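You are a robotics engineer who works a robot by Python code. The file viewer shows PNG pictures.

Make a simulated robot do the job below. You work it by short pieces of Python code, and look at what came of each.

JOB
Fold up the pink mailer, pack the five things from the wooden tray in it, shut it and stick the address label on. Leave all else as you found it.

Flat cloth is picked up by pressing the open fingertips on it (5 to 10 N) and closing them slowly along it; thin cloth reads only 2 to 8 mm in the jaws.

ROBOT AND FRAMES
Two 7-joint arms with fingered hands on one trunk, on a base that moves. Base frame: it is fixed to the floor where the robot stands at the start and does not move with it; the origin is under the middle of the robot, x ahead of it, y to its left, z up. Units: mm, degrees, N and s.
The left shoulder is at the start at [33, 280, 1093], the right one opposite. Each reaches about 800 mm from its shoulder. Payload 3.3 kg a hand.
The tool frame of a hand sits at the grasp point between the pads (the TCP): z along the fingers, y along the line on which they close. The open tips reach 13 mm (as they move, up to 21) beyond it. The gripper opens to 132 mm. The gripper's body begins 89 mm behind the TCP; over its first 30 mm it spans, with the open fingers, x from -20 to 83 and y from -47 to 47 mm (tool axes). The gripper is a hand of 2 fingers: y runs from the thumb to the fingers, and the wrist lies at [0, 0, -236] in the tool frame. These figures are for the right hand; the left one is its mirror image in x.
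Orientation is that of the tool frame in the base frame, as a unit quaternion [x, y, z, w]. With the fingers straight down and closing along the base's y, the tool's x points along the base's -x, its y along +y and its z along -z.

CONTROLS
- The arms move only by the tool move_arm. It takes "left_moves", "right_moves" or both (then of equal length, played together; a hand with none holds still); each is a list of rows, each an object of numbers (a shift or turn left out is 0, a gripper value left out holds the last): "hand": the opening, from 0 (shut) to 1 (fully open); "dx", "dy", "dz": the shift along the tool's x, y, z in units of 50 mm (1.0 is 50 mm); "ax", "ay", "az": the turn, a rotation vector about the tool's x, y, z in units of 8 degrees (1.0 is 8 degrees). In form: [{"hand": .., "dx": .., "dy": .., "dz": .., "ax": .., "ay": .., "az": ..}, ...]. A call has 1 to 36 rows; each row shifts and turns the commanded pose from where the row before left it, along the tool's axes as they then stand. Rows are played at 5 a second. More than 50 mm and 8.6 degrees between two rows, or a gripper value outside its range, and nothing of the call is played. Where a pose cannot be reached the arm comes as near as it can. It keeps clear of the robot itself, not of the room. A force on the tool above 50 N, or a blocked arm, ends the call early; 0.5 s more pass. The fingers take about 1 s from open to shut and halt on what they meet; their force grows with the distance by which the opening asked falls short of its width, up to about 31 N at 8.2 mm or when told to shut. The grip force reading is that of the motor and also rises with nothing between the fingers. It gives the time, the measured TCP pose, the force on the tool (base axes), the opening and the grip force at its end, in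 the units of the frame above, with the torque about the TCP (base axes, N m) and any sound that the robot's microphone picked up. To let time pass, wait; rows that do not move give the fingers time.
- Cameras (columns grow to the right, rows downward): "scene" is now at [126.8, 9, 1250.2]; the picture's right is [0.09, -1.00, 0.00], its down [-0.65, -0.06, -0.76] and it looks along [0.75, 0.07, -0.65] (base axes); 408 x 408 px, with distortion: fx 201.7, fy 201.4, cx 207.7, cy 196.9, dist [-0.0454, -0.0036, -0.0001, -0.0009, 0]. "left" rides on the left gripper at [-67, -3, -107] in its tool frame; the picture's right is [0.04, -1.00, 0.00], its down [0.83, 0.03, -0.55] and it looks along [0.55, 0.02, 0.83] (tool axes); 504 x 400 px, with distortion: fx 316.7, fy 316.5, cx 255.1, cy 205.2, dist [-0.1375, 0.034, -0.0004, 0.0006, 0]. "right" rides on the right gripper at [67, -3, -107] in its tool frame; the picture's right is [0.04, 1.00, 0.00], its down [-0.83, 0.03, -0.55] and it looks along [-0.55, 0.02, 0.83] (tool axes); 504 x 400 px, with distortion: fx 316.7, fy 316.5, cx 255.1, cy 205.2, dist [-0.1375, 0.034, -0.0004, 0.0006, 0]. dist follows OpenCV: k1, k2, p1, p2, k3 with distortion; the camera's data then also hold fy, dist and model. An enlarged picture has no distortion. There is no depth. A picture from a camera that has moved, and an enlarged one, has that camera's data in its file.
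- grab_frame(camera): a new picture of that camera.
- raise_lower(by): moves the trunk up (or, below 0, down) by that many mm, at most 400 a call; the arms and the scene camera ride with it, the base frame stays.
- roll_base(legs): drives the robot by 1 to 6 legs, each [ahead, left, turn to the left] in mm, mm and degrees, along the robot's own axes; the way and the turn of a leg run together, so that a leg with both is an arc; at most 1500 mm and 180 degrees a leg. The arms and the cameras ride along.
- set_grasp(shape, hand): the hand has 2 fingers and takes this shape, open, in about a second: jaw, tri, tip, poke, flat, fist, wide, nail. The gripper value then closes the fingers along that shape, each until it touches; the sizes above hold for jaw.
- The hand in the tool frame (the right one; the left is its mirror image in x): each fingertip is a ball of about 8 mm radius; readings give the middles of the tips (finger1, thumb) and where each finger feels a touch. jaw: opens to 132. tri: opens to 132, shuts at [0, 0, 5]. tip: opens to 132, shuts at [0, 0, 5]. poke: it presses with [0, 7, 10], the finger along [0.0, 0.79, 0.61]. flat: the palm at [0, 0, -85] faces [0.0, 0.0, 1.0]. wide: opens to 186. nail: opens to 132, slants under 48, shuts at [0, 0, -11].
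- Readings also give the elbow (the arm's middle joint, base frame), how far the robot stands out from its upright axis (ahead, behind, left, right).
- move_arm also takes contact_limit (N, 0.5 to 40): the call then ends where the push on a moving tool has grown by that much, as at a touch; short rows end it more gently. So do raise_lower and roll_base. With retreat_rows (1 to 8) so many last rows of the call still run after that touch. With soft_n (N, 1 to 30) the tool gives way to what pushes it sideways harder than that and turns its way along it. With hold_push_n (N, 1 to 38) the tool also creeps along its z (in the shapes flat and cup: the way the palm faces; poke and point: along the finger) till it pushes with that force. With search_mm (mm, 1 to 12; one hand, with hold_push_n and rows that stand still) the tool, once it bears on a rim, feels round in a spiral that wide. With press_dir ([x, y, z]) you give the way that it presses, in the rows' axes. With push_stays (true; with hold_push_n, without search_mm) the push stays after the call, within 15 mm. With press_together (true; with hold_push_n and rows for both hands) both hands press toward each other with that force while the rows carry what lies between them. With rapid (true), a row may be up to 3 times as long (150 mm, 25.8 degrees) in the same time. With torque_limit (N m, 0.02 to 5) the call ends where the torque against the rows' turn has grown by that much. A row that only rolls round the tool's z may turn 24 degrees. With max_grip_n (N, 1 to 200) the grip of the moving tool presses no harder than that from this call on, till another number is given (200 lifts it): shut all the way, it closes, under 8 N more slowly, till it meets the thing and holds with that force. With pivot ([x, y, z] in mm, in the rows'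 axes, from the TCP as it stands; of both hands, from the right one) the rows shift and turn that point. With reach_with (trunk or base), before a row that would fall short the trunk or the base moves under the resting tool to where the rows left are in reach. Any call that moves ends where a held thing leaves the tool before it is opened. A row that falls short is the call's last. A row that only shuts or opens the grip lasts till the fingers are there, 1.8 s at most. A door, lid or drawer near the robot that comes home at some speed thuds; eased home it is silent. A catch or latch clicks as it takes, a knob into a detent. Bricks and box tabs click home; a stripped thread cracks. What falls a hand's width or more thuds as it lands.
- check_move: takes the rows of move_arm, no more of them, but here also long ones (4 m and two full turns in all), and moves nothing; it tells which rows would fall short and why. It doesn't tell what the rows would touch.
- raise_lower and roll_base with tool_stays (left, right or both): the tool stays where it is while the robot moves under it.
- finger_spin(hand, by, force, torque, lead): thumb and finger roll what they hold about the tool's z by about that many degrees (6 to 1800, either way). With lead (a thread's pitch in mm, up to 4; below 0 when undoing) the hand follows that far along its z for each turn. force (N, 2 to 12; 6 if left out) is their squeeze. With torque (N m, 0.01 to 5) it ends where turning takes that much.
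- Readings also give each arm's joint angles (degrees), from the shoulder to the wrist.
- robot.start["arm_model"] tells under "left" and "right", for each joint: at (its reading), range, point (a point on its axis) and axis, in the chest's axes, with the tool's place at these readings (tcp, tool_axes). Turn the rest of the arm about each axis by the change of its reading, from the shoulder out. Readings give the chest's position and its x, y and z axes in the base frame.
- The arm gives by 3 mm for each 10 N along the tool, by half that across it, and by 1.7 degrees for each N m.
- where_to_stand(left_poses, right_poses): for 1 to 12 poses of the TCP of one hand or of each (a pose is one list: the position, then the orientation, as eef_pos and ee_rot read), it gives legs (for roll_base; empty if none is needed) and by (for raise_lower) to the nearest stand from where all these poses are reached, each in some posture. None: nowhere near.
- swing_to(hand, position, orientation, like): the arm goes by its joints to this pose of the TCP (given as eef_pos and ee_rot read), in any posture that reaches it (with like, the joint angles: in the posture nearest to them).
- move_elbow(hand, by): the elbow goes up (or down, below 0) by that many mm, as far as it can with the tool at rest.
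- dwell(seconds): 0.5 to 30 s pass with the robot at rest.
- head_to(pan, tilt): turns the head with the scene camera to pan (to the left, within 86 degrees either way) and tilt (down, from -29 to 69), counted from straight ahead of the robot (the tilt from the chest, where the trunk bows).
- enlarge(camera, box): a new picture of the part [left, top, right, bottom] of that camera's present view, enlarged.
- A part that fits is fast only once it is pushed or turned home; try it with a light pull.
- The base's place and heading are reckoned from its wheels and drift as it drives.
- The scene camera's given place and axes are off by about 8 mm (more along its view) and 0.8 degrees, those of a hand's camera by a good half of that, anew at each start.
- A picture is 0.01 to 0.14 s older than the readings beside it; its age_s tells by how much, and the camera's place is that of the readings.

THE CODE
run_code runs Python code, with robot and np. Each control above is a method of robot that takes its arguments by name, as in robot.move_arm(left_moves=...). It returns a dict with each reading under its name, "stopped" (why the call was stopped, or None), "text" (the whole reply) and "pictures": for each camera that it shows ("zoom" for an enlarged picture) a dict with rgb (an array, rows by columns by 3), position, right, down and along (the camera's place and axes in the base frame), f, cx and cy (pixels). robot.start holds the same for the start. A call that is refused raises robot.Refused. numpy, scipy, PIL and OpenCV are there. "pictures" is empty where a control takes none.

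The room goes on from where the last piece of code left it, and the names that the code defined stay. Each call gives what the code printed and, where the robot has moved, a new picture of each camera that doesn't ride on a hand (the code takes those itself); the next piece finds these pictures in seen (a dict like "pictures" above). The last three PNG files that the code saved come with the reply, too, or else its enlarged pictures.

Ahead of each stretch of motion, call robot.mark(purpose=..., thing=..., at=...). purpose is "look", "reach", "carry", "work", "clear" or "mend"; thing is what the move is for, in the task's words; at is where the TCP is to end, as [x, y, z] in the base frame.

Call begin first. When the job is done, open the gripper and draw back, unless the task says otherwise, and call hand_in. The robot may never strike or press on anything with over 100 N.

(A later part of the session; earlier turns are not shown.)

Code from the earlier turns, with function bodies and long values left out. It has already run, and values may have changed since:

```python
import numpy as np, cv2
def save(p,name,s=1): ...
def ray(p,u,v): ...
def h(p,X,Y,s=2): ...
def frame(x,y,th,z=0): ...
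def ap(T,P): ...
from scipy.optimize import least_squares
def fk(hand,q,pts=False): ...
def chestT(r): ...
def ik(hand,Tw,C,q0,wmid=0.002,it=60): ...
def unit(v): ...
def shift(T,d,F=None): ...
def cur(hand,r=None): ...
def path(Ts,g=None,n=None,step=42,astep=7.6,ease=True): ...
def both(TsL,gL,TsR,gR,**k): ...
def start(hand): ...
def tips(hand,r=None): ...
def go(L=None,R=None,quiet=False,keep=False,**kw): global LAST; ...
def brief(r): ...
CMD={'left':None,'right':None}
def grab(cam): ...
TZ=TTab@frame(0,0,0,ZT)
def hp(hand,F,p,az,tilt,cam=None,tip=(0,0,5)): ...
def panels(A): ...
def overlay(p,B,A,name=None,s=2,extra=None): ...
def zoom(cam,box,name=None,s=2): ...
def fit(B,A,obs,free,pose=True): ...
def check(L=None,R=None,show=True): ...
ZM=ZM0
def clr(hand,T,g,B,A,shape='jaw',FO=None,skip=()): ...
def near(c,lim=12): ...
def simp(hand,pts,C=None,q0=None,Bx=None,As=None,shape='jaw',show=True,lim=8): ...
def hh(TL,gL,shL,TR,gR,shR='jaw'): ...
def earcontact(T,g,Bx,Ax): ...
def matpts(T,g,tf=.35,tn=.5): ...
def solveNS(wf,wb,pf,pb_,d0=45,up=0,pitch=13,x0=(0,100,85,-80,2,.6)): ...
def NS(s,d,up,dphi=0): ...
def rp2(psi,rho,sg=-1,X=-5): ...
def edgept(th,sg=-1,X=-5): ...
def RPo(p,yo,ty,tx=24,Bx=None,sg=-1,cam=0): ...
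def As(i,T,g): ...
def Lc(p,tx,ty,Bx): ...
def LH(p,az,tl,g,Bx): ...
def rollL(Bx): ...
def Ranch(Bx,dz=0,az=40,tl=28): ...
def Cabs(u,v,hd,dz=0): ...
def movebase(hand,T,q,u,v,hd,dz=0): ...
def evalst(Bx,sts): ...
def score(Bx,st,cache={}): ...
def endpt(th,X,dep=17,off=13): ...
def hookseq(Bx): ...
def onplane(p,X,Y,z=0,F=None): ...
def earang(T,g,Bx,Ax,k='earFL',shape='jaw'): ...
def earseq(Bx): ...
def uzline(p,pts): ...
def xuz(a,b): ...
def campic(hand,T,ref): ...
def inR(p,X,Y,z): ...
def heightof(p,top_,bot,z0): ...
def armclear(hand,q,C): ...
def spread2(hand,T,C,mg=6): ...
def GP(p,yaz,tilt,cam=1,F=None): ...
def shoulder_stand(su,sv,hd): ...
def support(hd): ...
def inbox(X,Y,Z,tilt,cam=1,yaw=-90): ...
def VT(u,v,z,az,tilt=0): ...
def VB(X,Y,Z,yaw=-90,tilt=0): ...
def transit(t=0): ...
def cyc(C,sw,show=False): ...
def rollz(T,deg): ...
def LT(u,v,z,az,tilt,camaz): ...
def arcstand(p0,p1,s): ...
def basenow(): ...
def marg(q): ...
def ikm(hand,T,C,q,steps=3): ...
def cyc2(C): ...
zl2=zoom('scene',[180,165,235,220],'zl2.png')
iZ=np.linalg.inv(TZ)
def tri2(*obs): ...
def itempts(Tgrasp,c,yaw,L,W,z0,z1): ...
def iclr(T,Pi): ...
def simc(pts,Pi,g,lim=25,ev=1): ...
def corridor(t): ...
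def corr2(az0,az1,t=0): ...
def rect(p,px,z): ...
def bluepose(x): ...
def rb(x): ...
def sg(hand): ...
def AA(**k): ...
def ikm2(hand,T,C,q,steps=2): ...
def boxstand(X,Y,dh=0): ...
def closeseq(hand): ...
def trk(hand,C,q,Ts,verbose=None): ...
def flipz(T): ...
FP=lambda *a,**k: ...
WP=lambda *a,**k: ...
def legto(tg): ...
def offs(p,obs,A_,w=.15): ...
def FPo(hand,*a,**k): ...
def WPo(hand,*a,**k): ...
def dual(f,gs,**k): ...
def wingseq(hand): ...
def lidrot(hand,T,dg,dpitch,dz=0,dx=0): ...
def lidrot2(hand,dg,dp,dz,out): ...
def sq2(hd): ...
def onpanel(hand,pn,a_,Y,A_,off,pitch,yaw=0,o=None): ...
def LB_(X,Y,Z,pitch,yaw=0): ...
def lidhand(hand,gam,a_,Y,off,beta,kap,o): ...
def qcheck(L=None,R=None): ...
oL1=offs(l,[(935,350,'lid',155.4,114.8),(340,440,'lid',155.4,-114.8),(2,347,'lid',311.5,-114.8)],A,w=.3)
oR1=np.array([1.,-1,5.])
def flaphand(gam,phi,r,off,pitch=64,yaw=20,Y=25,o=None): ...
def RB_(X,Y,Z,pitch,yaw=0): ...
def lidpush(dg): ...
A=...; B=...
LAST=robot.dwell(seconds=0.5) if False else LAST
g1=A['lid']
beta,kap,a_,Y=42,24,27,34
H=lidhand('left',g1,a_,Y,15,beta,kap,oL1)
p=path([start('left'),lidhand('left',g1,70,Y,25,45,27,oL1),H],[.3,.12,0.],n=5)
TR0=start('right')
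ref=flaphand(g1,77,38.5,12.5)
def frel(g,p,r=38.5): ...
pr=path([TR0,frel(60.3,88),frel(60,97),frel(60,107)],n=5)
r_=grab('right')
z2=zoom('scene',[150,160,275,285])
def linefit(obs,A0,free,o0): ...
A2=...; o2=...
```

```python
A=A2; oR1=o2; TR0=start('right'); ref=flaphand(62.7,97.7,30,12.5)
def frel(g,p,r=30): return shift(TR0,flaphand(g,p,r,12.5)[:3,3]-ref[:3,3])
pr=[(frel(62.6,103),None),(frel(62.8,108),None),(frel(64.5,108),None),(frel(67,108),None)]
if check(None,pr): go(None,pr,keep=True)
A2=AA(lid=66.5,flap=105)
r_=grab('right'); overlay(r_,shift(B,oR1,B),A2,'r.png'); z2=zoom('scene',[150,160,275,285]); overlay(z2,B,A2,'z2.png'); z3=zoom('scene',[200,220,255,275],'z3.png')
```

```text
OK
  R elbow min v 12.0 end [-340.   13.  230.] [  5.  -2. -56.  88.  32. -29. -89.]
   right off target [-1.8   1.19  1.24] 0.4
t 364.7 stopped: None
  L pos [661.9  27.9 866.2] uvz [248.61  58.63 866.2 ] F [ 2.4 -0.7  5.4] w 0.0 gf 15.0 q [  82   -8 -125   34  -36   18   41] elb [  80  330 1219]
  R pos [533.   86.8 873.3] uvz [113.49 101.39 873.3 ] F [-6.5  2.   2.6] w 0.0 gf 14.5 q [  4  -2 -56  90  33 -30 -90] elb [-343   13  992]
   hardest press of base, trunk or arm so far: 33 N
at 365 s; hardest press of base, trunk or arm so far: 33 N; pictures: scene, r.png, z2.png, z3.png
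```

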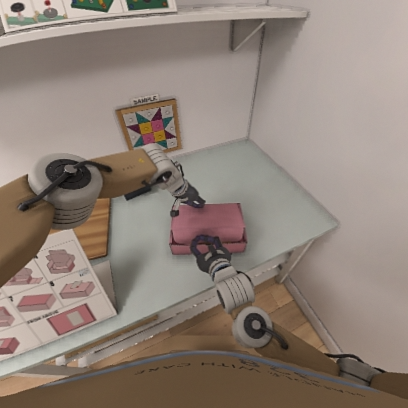

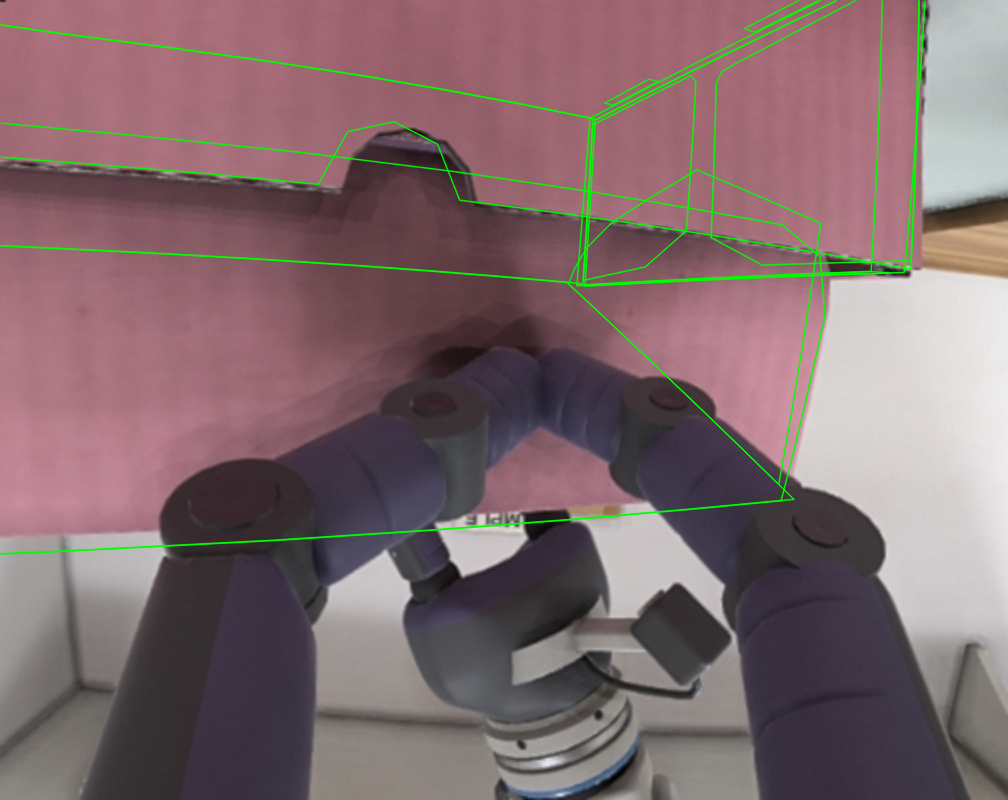

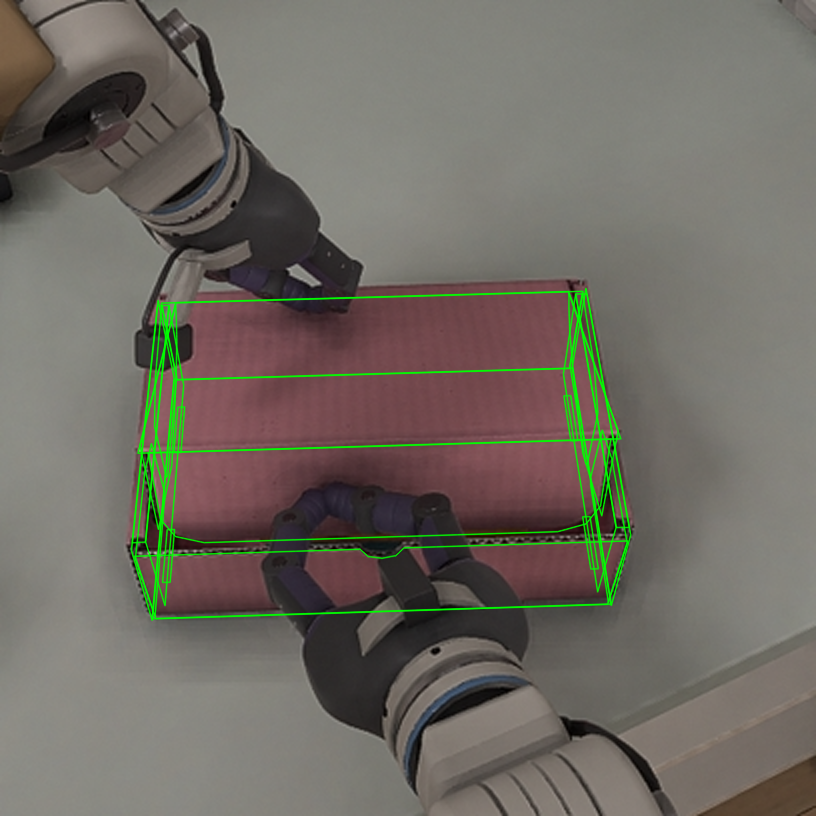

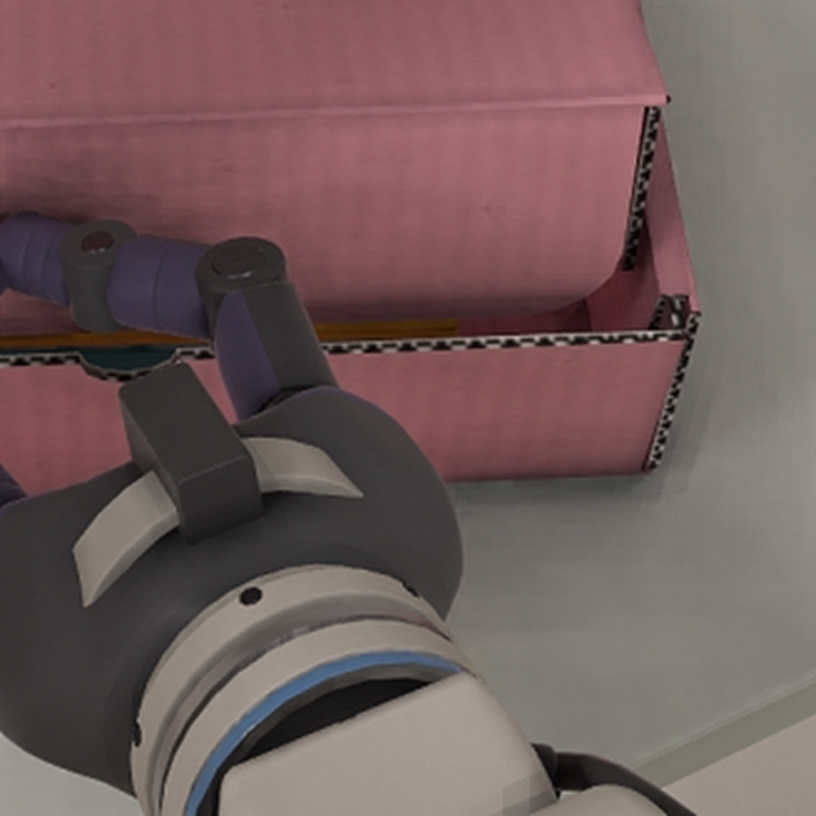

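```python
B=B@frame(2.5,0,0.2)
T2=frel(72.3,103); T3=shift(frel(72.5,96),[-9,0,1],B)
Htop=hp('right',B,ap(panels(AA(lid=72))[0]['lid'],[155.4+135,8,ZM-24])+oR1,16,52)
pr=[(frel(69.7,106),None),(T2,None),(frel(72.5,96),None)]+path([frel(72.5,96),shift(T3,[-8,0,14],B),shift(Htop,[-32,8,6],B),Htop],step=26)
for T,g in pr: print((np.linalg.inv(B)@T)[:3,3].round(),near(clr('right',T,0,shift(B,oR1,B),AA(lid=72,flap=100)),20),hh(cur('left'),0,'jaw',T,0))
if check(None,pr):
    go(None,pr[:3],keep=True)
    robot.mark(purpose='reach',thing="mailer's lid",at=[float(x) for x in Htop[:3,3]])
r_=grab('right'); save(r_,'r.png',1); z2=zoom('scene',[150,160,275,285]); overlay(z2,B,AA(lid=72,flap=100),'z2.png');
```

```text
[-80.  23. 104.] flap:-5(Ttip) front:12(Ftip) lid:16(Tdist) (80, 'cam', 'Ftip')
[-83.  23.  97.] flap:-4(Ttip) front:6(Ftip) (86, 'cam', 'Ftip')
[-86.  23.  99.] flap:-0(Ttip) front:7(Ttip) (86, 'cam', 'Ftip')
[-99.  23. 107.] flap:14(Ttip) front:18(Ttip) (87, 'cam', 'Ftip')
[-101.   22.  124.] flap:18(Ttip) lid:19(Ttip) (79, 'cam', 'Ftip')
[-86.  18. 146.] lid:12(Ttip) flap:12(Ttip) (63, 'cam', 'Ftip')
[-68.  12. 153.] lid:13(Ftip) flap:13(Ftip) (56, 'cam', 'Fdist')
[-51.   8. 151.] lid:14(Ftip) flap:16(Ftip) (52, 'cam', 'Fmid')
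[-42.   6. 147.] lid:14(Ftip) flap:18(Fdist) (49, 'cam', 'Fmid')
OK
  R elbow min v 13.0 end [-288.   35.  246.] [  12.  -11.  -48.   91.   40.  -53. -102.]
   right off target [-1.27 -0.46  0.52] 0.4
t 365.7 stopped: None
  L pos [661.5  27.4 865.3] uvz [248.27  58.09 865.3 ] F [ 2.5 -0.9  5.8] w 0.0 gf 15.4 q [  81   -7 -125   34  -36   18   41] elb [  80  328 1217]
  R pos [528.3  87.9 860.4] uvz [108.69 101.91 860.4 ] F [-1.3  2.   1.4] w 0.0 gf 15.5 q [  4  -2 -56  88  33 -27 -89] elb [-348   14  989]
   hardest press of base, trunk or arm so far: 33 N
at 366 s; hardest press of base, trunk or arm so far: 33 N; pictures: scene, r.png, z2.png
```

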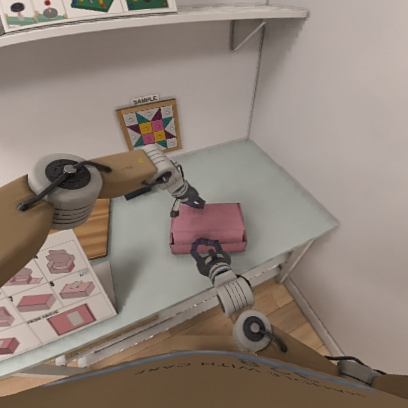

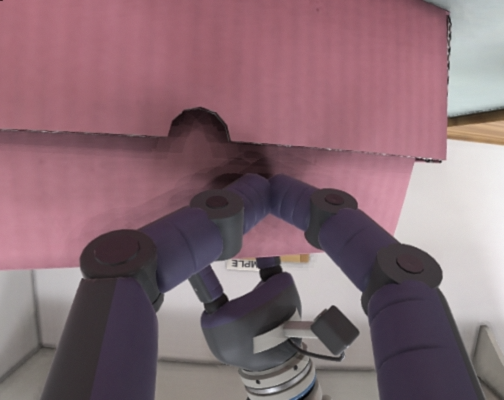

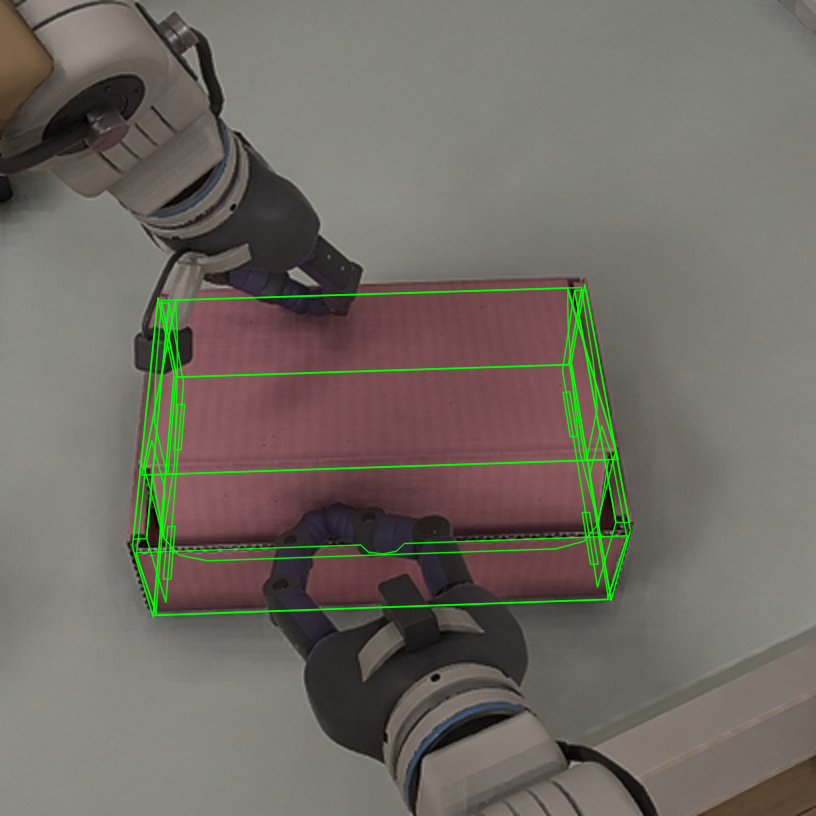

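```python
def lidR(g,off=12.5,pitch=52): return hp('right',B,ap(panels(AA(lid=g))[0]['lid'],[155.4+135,8,ZM-off])+oR1,16,pitch)
p1=pr[3:]; p2=[(lidR(72),None),(lidR(76),None),(lidR(80),None),(lidR(83.5),None)]
if check(None,p1+p2+[(lidR(94),None)]):
    go(None,p1,keep=True,quiet=True); print(LAST['stopped'])
    robot.mark(purpose='work',thing="mailer's lid",at=[float(x) for x in lidR(90)[:3,3]])
    go(None,p2,keep=True)
r_=grab('right'); save(r_,'r.png',1); z2=zoom('scene',[150,160,275,285]); overlay(z2,B,AA(lid=83,flap=93),'z2.png');
```

```text
OK
  R elbow min v 16.0 end [-309.   38.  239.] [  8. -10. -46.  83.  32. -41. -95.]
None
   right off target [ 2.05 -0.89  2.  ] 0.3
t 368.8 stopped: None
  L pos [658.7  26.5 861.4] uvz [245.6   56.86 861.4 ] F [ 0.5 -0.4  1.7] w 0.0 gf 15.1 q [  81   -7 -125   35  -36   17   41] elb [  83  330 1217]
  R pos [551.3  55.7 873.2] uvz [135.44  72.75 873.2 ] F [ 0.1 -0.8  2.5] w 0.0 gf 15.2 q [ 14  -5 -56  88  38 -50 -89] elb [-293    8 1002]
   hardest press of base, trunk or arm so far: 33 N
at 369 s; hardest press of base, trunk or arm so far: 33 N; pictures: scene, r.png, z2.png
```

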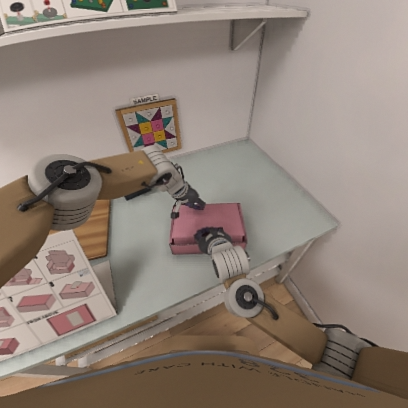

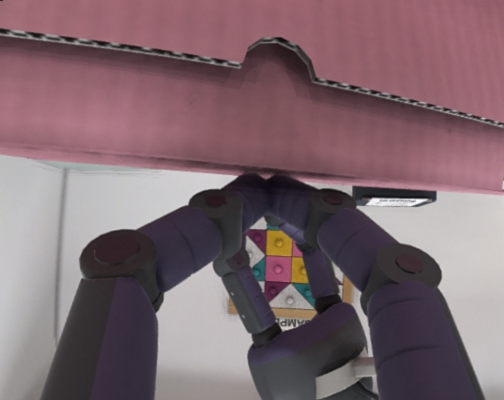

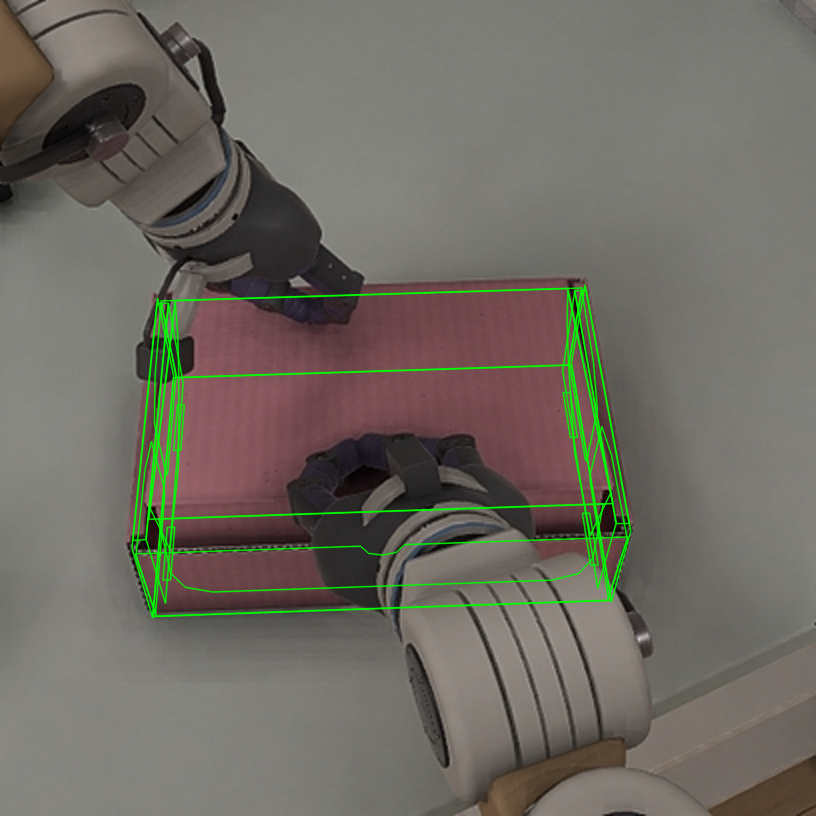

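```python
p3=[(lidR(g),None) for g in (86,88,90,92,94,96)]
if check(None,p3): go(None,p3,contact_limit=9)
print((np.linalg.inv(B)@cur('right'))[:3,3].round(1),LAST['text'].count('click'),[l for l in LAST['text'].split('\n') if 'sound' in l or 'heard' in l])
r_=grab('right'); save(r_,'r.png',2); z2=zoom('scene',[150,160,275,285],'z2.png')
```

```text
OK
  R elbow min v 6.0 end [-299.    9.  238.] [ 12.  -5. -55.  82.  33. -44. -84.]
   right off target [ 1.76 -1.12  7.29] 0.8
t 370.8 stopped: stopped in row 6 (right hand): the force on the tool changed by as much as was asked; the commanded pose now lies on the row's line, as far along as the tool got
  L pos [655.   30.8 855. ] uvz [241.41  60.67 855.  ] F [0.5 1.4 5.7] w 0.0 gf 14.9 q [  80   -7 -124   36  -36   16   41] elb [  80  332 1210]
  R pos [548.6  56.9 849.1] uvz [132.62  73.61 849.1 ] F [-0.5 -1.4  2.8] w 0.0 gf 14.7 q [ 12  -4 -56  84  35 -45 -85] elb [-302    8 1004]
   hardest press of base, trunk or arm so far: 33 N
[-54.1   5.8  88.1] 0 []
at 371 s; hardest press of base, trunk or arm so far: 33 N; pictures: scene, r.png, z2.png
```

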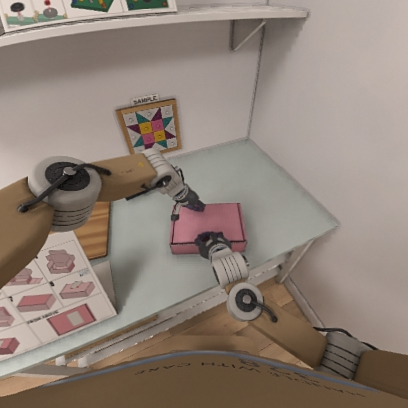

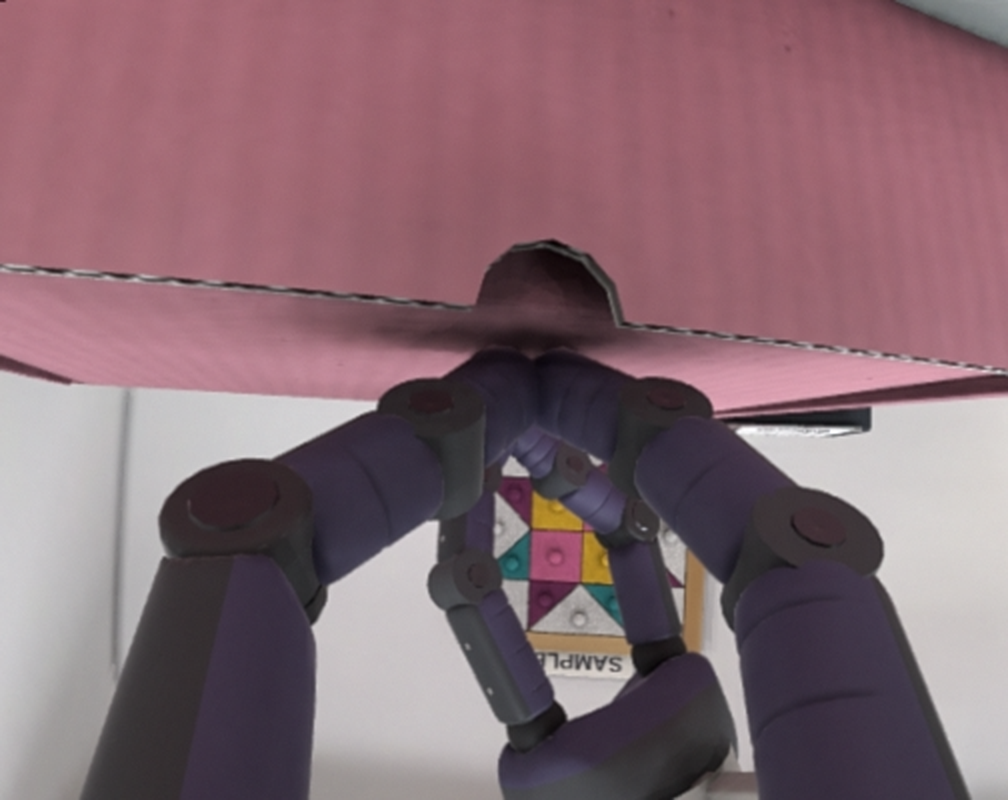

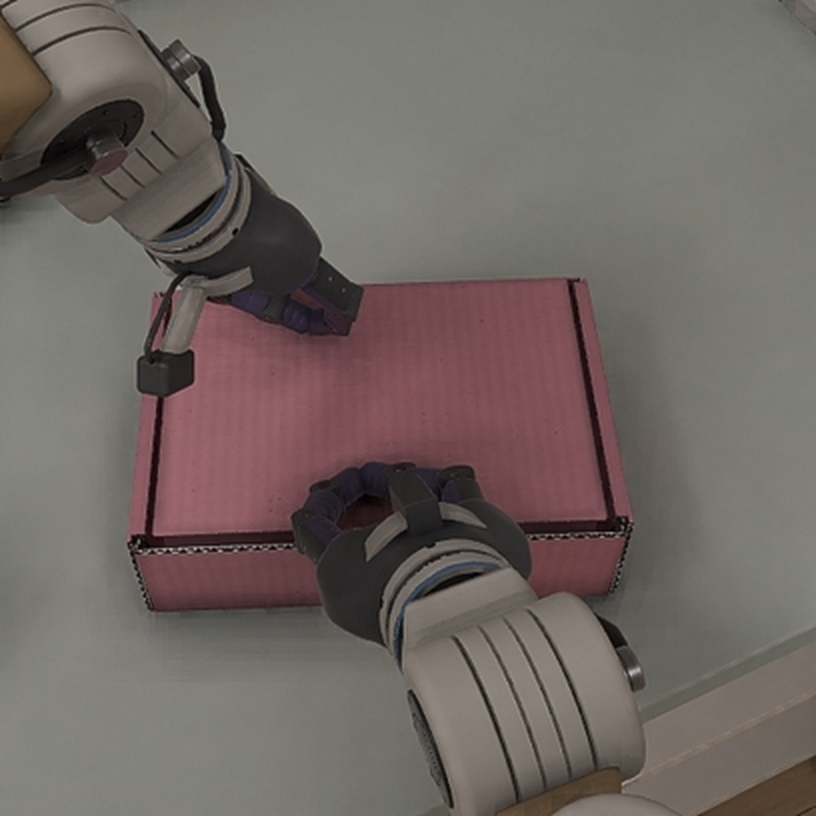

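```python
zl3=zoom('scene',[106,158,160,212],'zl3.png')
B,A=fit(B,AA(lid=91.5,flap=88),[(z2,135,550,'front',-156.4,124),(z2,150,610,'front',-80.2,125),(z2,629,531,'front',-156.4,-124),(z2,616,594,'front',-80.2,-125),(z2,153,535,'lid',311.5,114.8),(z2,609,520,'lid',311.5,-114.8),(z2,568,279,'lid',155.4,-114.8)],['lid'])
# label's place on the card's plan view
Hc_=cv2.getPerspectiveTransform(np.float32([[345,508],[590,403],[645,498],[414,603]]),np.float32([[82,127],[82,-127],[-82,-127],[-82,127]]))
print(cv2.perspectiveTransform(np.float32([[[464,474],[535,446],[575,513],[507,544]]]),Hc_).round())
```

```text
res mm [1.02 2.52 0.46 2.96 1.29 0.71 2.79]
box at u,v [182.29  45.18] angle -23.4
{'lid': np.float64(90.2)}
[[[ 60.  16.]
  [ 56. -58.]
  [-58. -56.]
  [-59.  18.]]]
at 371 s; hardest press of base, trunk or arm so far: 33 N; pictures: zl3.png
```

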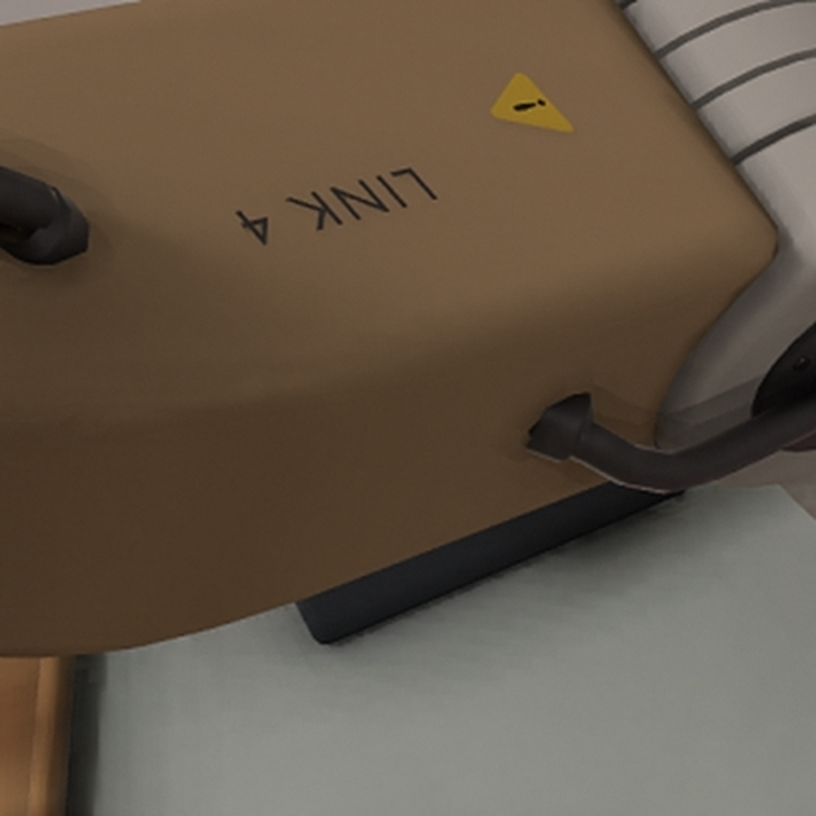

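```python
print(heightof(zl2,(252,468),(262,635),0),heightof(zl2,(612,392),(608,563),0))
for z in (66,72,78): c=rect(zl2,[(343,522),(251,292),(474,250),(587,472)],z); print(c.round().tolist(),'bar',onplane(zl2,283,470,z=z).round(),onplane(zl2,596,410,z=z).round())
LZ=73
def LP(p,az,pitch,side,F=None):
    """left hand, y in the vertical plane of the fingers; camera to the left (side=1) or right"""
    F=TZ if F is None else F; return hp('left',F,p,az,90-pitch,cam=side*np.array([-np.sin(np.radians(az)),np.cos(np.radians(az)),0]))
for st_,dz in ((basenow(),-130),((-280,130,-25),-40),((-280,130,-25),-100),((-265,90,-17),-60)):
    C=Cabs(*st_,dz); print(np.round(st_),dz,'shoulders',[ap(iZ@C,fk(hd,np.zeros(7),True)[1][1]).round().tolist() for hd in ('left','right')])
    for side in (1,-1):
        print('  side',side,'pinch',spread2('left',LP((478,238,LZ),0,15,side),C),' lay',spread2('left',LP((-46,-20,98),-7.5,35,side,B),C))
    print('  right press',spread2('right',hp('right',B,(30,-20,90),45,42),C))
```

```text
70.74283548190328 72.48774086434685
66 centre [526.1 242.6] sides 114.7 76.1 az 7.8 -82.1
[[464.0, 273.0], [578.0, 288.0], [588.0, 213.0], [474.0, 197.0]] bar [490. 288.  66.] [502. 189.  66.]
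72 centre [519.  243.6] sides 113.6 75.3 az 7.8 -82.1
[[458.0, 273.0], [570.0, 288.0], [580.0, 214.0], [468.0, 198.0]] bar [483. 288.  72.] [495. 190.  72.]
78 centre [511.9 244.6] sides 112.4 74.5 az 7.8 -82.1
[[451.0, 274.0], [562.0, 289.0], [573.0, 215.0], [461.0, 200.0]] bar [476. 289.  78.] [489. 192.  78.]
[-285.  261.  -25.] -130 shoulders [[-147.0, 505.0, 388.0], [-389.0, -1.0, 387.0]]
  side 1 pinch lOOOOcccc|cccOOl...|......  lay ....OOOO.|..ll.....|......
  side -1 pinch OOOOOcccc|cccOO....|......  lay l...OOOO.|.........|......
  right press OOOOOOOOO|OOOOOl...|......
[-280  130  -25] -40 shoulders [[-143.0, 375.0, 478.0], [-381.0, -132.0, 477.0]]
  side 1 pinch lOOOOOOOO|OOOOOO...|......  lay .......OO|OOOO.....|......
  side -1 pinch OOOOOOOOO|OOOOOO...|...lOO  lay OOOl...OO|OOOO.....|......
  right press OOOOOOOOO|OOOOOl...|......
[-280  130  -25] -100 shoulders [[-143.0, 375.0, 418.0], [-381.0, -132.0, 417.0]]
  side 1 pinch .lOOOOccc|ccccOl...|......  lay ...lOOOOO|OOOOl....|......
  side -1 pinch OOOOOOccc|ccccOl...|......  lay ...lOOOOO|OOOOl....|......
  right press OOOOOOOOO|OOOOOOl..|......
[-265   90  -17] -60 shoulders [[-164.0, 352.0, 458.0], [-329.0, -184.0, 457.0]]
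  side 1 pinch lOOOOOOOO|OOOOOl...|......  lay .......OO|OOOOl....|......
  side -1 pinch OOOOOOOOO|OOOOOl...|...OOl  lay OOOl...OO|OOOO.....|......
  right press OOOOOOOOO|OOOOOl...|......
at 371 s; hardest press of base, trunk or arm so far: 33 N; pictures: none, as the robot has not moved
```

```python
LZ=72; LAZ=7.8
def labp(s,z=0,y=0): return ap(frame(463,235.5,LAZ),[s,y,LZ+z])
Lup=shift(cur('left'),[-8,8,42],B); Rup=shift(cur('right'),[-25,-25,50],B)
Lvia=LP((330,190,150),-5,48,1)
for st_,dz in (((-280,120,-25),0),((-275,100,-25),0),((-280,120,-25),-40)):
    C=Cabs(*st_,dz); print(st_,dz,spread2('left',LP(labp(11),2,25,1),C),spread2('left',LP((-46,-20,98),-6,35,1,B),C))
    q=np.array(LAST['left_joint angles']); q,t=trk('left',chestT(LAST),q,[cur('left'),Lup,Lvia]); print('  ',t,q.round())
    for s in (.33,.66,1): q,e=ik('left',Lvia,Cabs(*arcstand(basenow(),st_,s),dz*s),q)
    S=[('pre',LP(labp(-30,18),2,27,1),.3,A),('pinch',LP(labp(11),2,25,1),0,A),('up',LP(labp(0,50),2,25,1),0,A),('mid',LP((300,160,175),-12,30,1),0,A),('over',LP((-46,-20,150),-6,33,1,B),0,A),('lay',LP((-46,-20,98),-6,35,1,B),0,A)]
    print(trk('left',C,q,[Lvia]+[s[1] for s in S],S)[1])
```

```text
(-280, 120, -25) 0 lOOOOOOOO|OOOOOO...|...... ....ll...|OOOO.....|......
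   e0 m23(q2@1) c160 v0 [  84.    8. -110.   67.  -60.  -39.  -13.]
   pre   [  69   29 -125   65   -7  -57  -39] 0.0 elb [128 371 407] [ 68. 130.] 
   pinch [  62   22 -123   42   -1  -44  -43] 0.0 elb [109 342 371] [ 62. 106.] 
   up    [  68   33 -116   64   -1  -55  -54] 0.0 elb [126 389 406] [ 60. 156.] 
   mid   [  71   42 -118  111   21  -78  -82] 0.0 elb [126 434 426] [ 97. 223.] 
   over  [  73   17 -128  118    3  -93  -59] 0.0 elb [125 308 414] [141. 206.] 
   lay   [  70   13 -131  109   -7  -87  -46] 0.0 elb [114 294 398] [140. 160.] lid:6(Ftip) front:7(Fmid) flap:8(Fmid)
e0 m15(q3@4) c58 v0
(-275, 100, -25) 0 lOOOOOOOO|OOOOOO...|...... ....l...O|OOOOl....|......
   e0 m23(q2@1) c160 v0 [  84.    8. -110.   67.  -60.  -39.  -13.]
   pre   [  70   33 -127   69   -3  -58  -42] 0.0 elb [133 370 410] [ 67. 130.] 
   pinch [  63   26 -124   48    2  -46  -45] 0.0 elb [118 344 377] [ 60. 106.] 
   up    [  68   37 -117   68    3  -55  -56] 0.0 elb [130 388 409] [ 60. 156.] 
   mid   [  74   43 -127  113   33  -78  -87] 0.0 elb [133 421 437] [100. 223.] 
   over  [  78   14 -138  121   11  -94  -57] 0.0 elb [134 276 434] [171. 206.] 
   lay   [  73   12 -138  112    2  -89  -47] 0.0 elb [123 271 409] [158. 160.] lid:6(Ftip) front:7(Fmid) flap:8(Fmid)
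e0 m2(q3@4) c57 v0
(-280, 120, -25) -40 lOOOOOOOO|OOOOOl...|...... ......lOO|OOOO.....|......
   e0 m23(q2@1) c160 v0 [  84.    8. -110.   67.  -60.  -39.  -13.]
   pre   [  75   34 -122   75  -12  -60  -40] 0.0 elb [136 391 394] [ 55. 130.] 
   pinch [  69   29 -122   57   -4  -50  -45] 0.0 elb [128 369 367] [ 44. 106.] 
   up    [  73   37 -113   73   -6  -58  -54] 0.0 elb [133 408 391] [ 48. 156.] 
   mid   [ 65  47 -97 117  -7 -81 -72] 0.0 elb [117 458 382] [ 79. 223.] 
   over  [ 59  25 -99 124 -26 -96 -58] 0.0 elb [109 355 329] [ 65. 206.] 
   lay   [  62   20 -108  115  -37  -91  -39] 0.0 elb [110 329 336] [ 81. 160.] lid:6(Ftip) front:7(Fmid) flap:8(Fmid)
e0 m19(q6@4) c44 v0
at 371 s; hardest press of base, trunk or arm so far: 33 N; pictures: none, as the robot has not moved
```

```python
CMD['left']=CMD['right']=None
Lvia=LP((335,200,150),-5,46,1)
pl,pr=both([cur('left'),shift(cur('left'),[-4,10,34],B),Lvia],[0,.05,.3],[cur('right'),shift(cur('right'),[-6,0,22],B),shift(cur('right'),[-40,5,55],B)],[0,0,0])
for T,g in pl[:6]: print(near(clr('left',T,g,B,A),25))
if check(pl,pr):
    robot.mark(purpose='reach',thing='address label',at=[float(x) for x in ap(TZ,labp(11))])
    go(pl,pr,keep=True)
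z2=zoom('scene',[150,160,275,285]); overlay(z2,B,A,'z2o.png'); save(z2,'z2.png',2); r_=grab('right'); save(r_,'r.png',1)
```

```text
OK
  R elbow min v 6.0 end [-304.   10.  237.] [  13.   -4.  -65.   98.   56.  -55. -100.]
  L elbow end [ 99. 347. 529.] [  97.   -4. -146.   73.  -46.  -22.   15.]
   left off target [ 0.82  0.99 -2.9 ] 0.4
   right off target [-0.32  1.66 -1.1 ] 0.8
t 374.3 stopped: None
  L pos [762.3 159.4 911.7] uvz [332.23 201.39 911.7 ] F [0.2 0.  1.1] w 39.1 gf 0.1 q [  90    5 -126   72  -56  -34    1] elb [ 118  383 1260]
  R pos [516.3  83.1 903. ] uvz [ 97.37  95.68 903.  ] F [-1.3 -0.7 -0.1] w 0.0 gf 14.9 q [  13   -4  -67   98   59  -56 -102] elb [-302    9 1000]
   hardest press of base, trunk or arm so far: 33 N
at 374 s; hardest press of base, trunk or arm so far: 33 N; pictures: scene, z2o.png, z2.png, r.png
```

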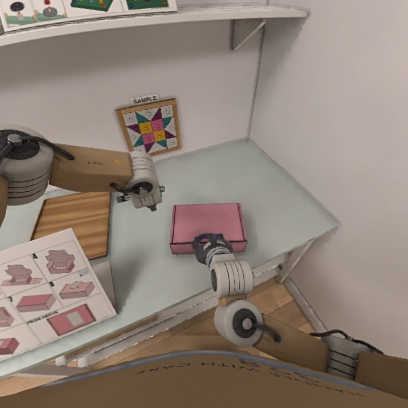

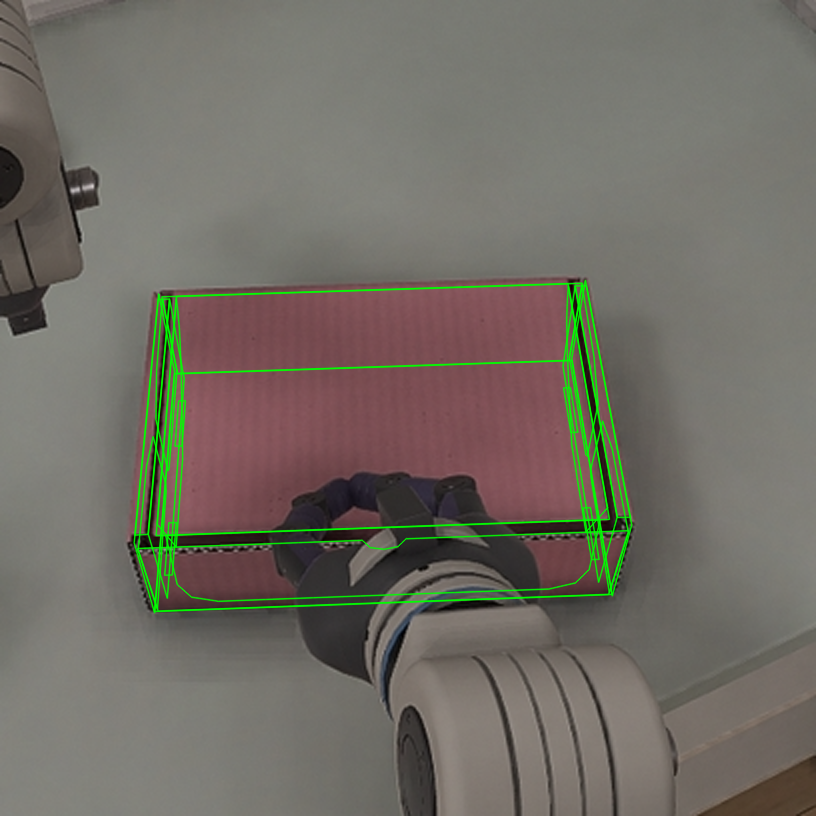

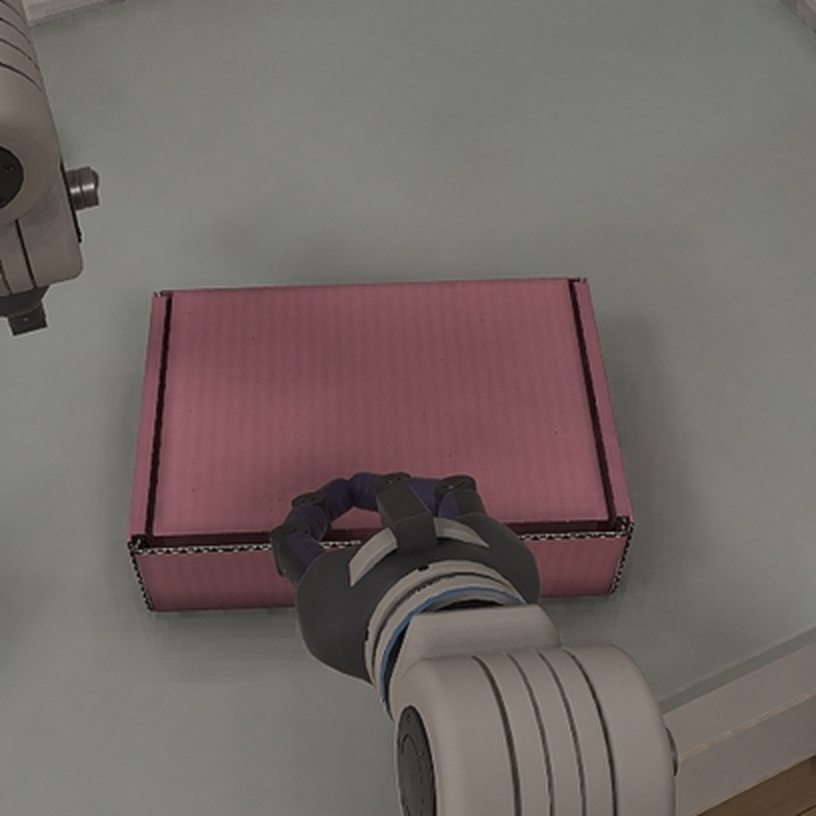

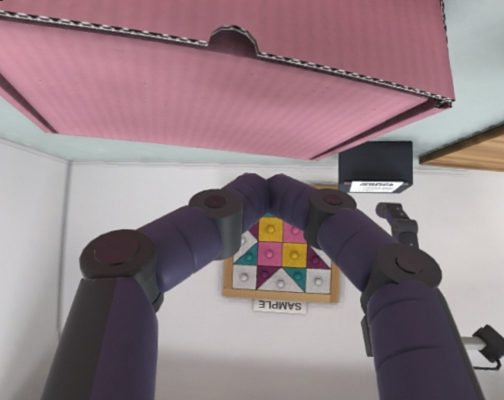

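```python
lg=legto((-281,122,basenow()[2])); print(lg)
LAST=robot.roll_base(legs=[lg],tool_stays='left'); CMD['left']=CMD['right']=None; brief(LAST); print(basenow())
s=grab('scene'); save(s,'s.png',2); l=grab('left'); overlay(l,B,A,'l.png',extra=ap(TZ,np.array([labp(0,0,37.5),labp(0,0,-37.5),labp(114,0,37.5),labp(114,0,-37.5)])));
```

```text
[63.446334020320975, -123.37367395458507, 0.0]
t 377.8 stopped: None
  L pos [761.9 156.7 911.9] uvz [332.17 198.66 911.9 ] F [0.  0.4 0.2] w 39.1 gf 0.1 q [  96   30 -134  100  -48  -46   -2] elb [ 150  363 1285]
  R pos [502.7 -56.4 905.1] uvz [100.87 -44.44 905.1 ] F [ 0.  -0.7  0.2] w 0.0 gf 14.8 q [  13   -4  -67   99   59  -56 -102] elb [-299 -130  997]
   hardest press of base, trunk or arm so far: 33 N
(np.float64(-282.3358707420857), np.float64(121.69903899500702), -26.1)
at 378 s; hardest press of base, trunk or arm so far: 33 N; pictures: scene, s.png, l.png
```

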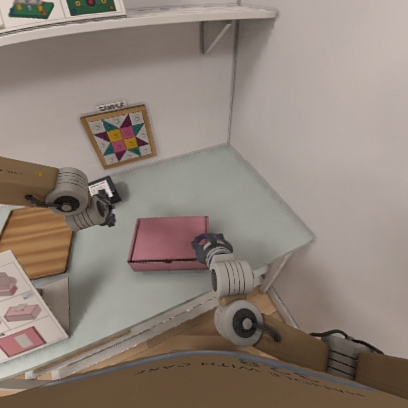

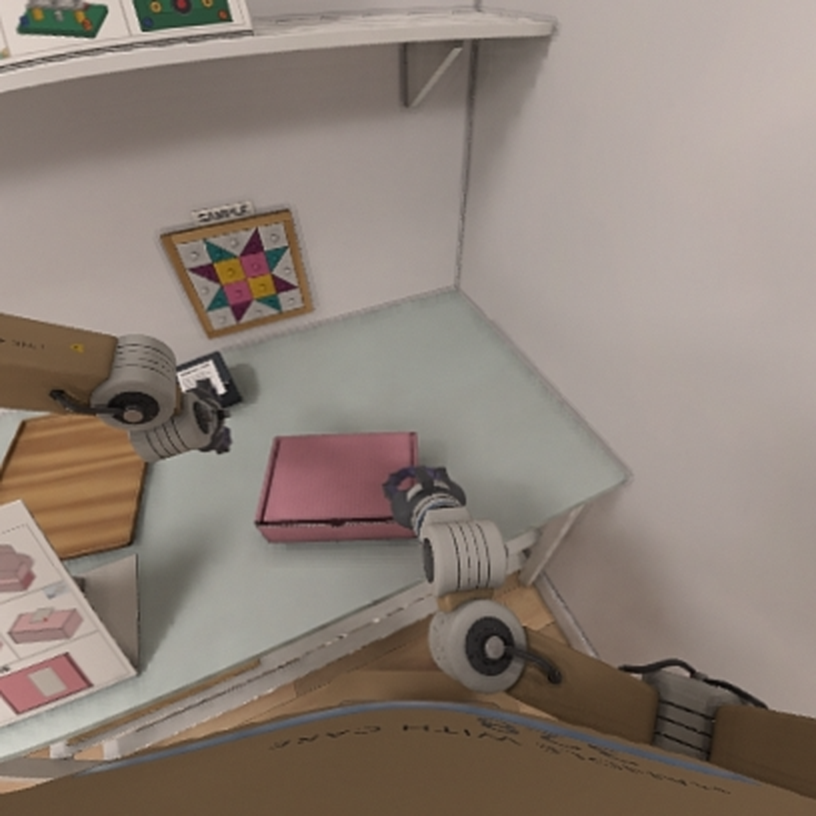

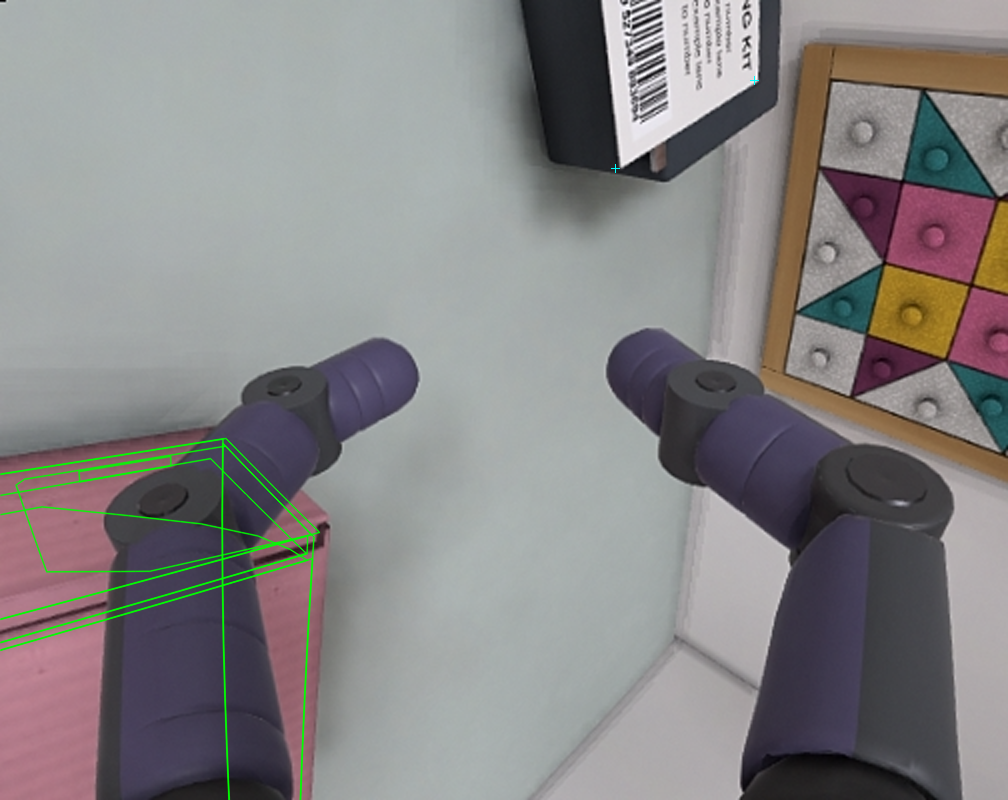

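```python
lv0=l
Tpin=LP(labp(11),0,25,1); Tpre=Tpin@frame(0,0,0,-34)
p=path([cur('left'),Tpre],[.3,.28]); simp('left',p,lim=30)
if check(p+[(Tpin,.28)]): go(p,keep=True,max_grip_n=200)
l=grab('left'); lv1=l; overlay(l,B,A,'l.png',extra=ap(TZ,np.array([labp(0,0,37.5),labp(0,0,-37.5),labp(114,0,37.5),labp(114,0,-37.5)])));
```

```text
0 [ 89 212 142] [  94   29 -136   95  -42  -48   -6] e 0.0 elb [151 364 511]  armcard 193
1 [111 232 125] [  89   28 -140   88  -32  -52  -10] e 0.0 elb [150 358 490]  armcard 183
2 [133 253 108] [  84   25 -144   78  -23  -53  -13] e 0.0 elb [146 347 465]  armcard 166
3 [150 269  95] [  79   22 -146   68  -17  -53  -14] e 0.0 elb [139 336 439]  armcard 149
4 [159 278  88] [  76   21 -146   62  -14  -53  -15] e 0.0 elb [133 333 423]  armcard 141
OK
  L elbow end [119. 319. 391.] [  69.   17. -146.   44.  -11.  -42.  -17.]
   left off target [ 0.13 -2.38  0.72] 0.2
t 379.9 stopped: None
  L pos [872.3 179.4 850.2] uvz [438.98 234.65 850.2 ] F [ 0.1  0.  -0.5] w 37.4 gf 0.0 q [  71   28 -132   64   -3  -56  -37] elb [ 130  372 1171]
  R pos [502.6 -56.7 904.9] uvz [100.8  -44.75 904.9 ] F [ 0.3  0.1 -0.1] w 0.0 gf 14.6 q [  13   -4  -67   99   59  -56 -102] elb [-299 -130  997]
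   hardest press of base, trunk or arm so far: 33 N
at 380 s; hardest press of base, trunk or arm so far: 33 N; pictures: scene, l.png
```

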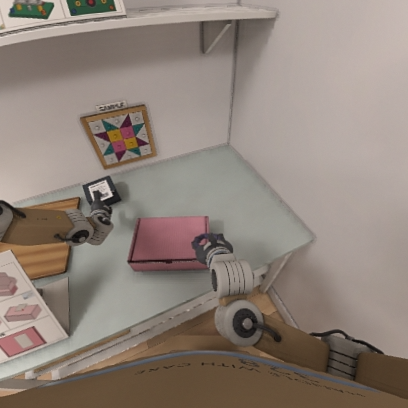

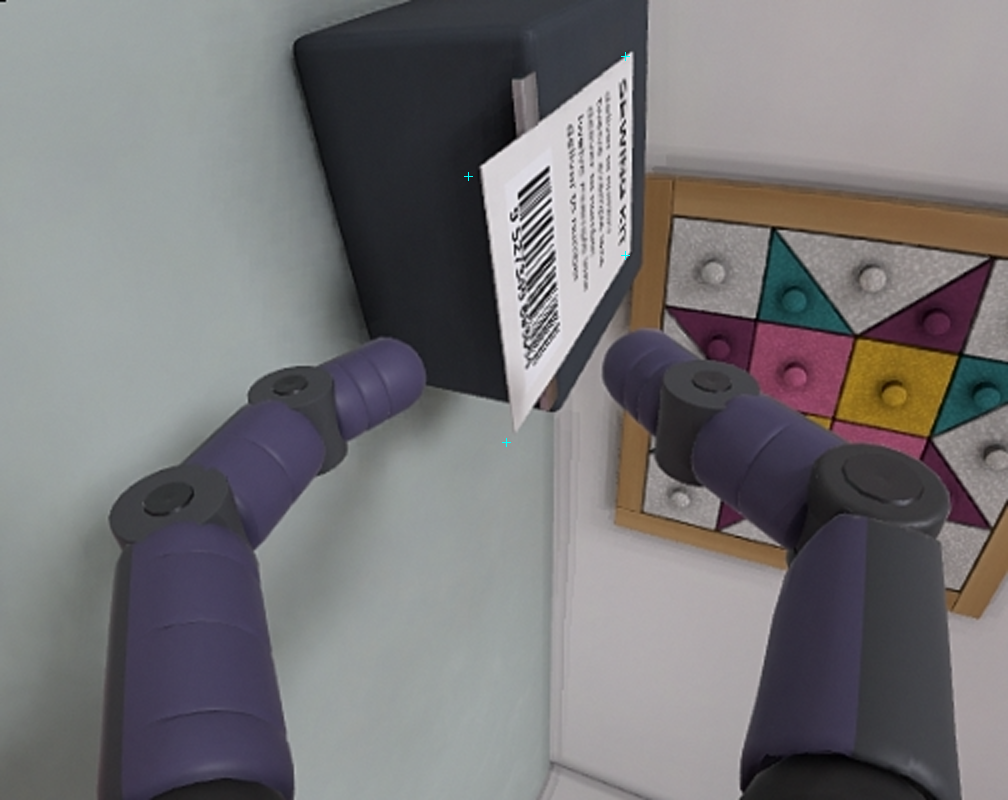

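```python
print(tri2((lv0,620,167),(lv1,515,433)),tri2((lv0,757,80),(lv1,631,256)),tri2((lv0,657,170),(lv1,548,408)))
def lp(x): return TZ@frame(x[0],x[1],x[3],x[2])
cs_=np.array([[0,37.6,0],[0,-37.6,0],[114,37.6,0],[114,-37.6,0]]); px=[(481,166),(515,433),(632,52),(631,256)]
def rl(x):
    out=[]
    for c,a_ in zip(ap(lp(x),cs_),px): o,d=ray(*h(lv1,*a_)); out+=list(np.cross(c-o,d))
    return out
sL=least_squares(rl,[463,235,72,7.8]); print(sL.x.round(1),np.abs(sL.fun).max()); FL=lp(sL.x)
print('bar front',onplane(lv1,517,80,z=sL.x[2]-1,F=FL).round(1),'body front',onplane(lv1,522,30,z=sL.x[2]-2,F=FL).round(1),onplane(lv1,296,45,z=0,F=FL).round(1))
```

```text
(array([472.4, 198. ,  72. ]), np.float64(0.7)) (array([578.4, 214.6,  75. ]), np.float64(0.3)) (array([499.8, 189.4,  70.9]), np.float64(0.5))
[465.3 237.2  73.7   7.1] 0.7760417380000746
bar front [22.7 49.1 -1. ] body front [29.8 58.4 -2. ] [ 35.2  57.3 -73.7]
at 380 s; hardest press of base, trunk or arm so far: 33 N; pictures: none, as the robot has not moved
```

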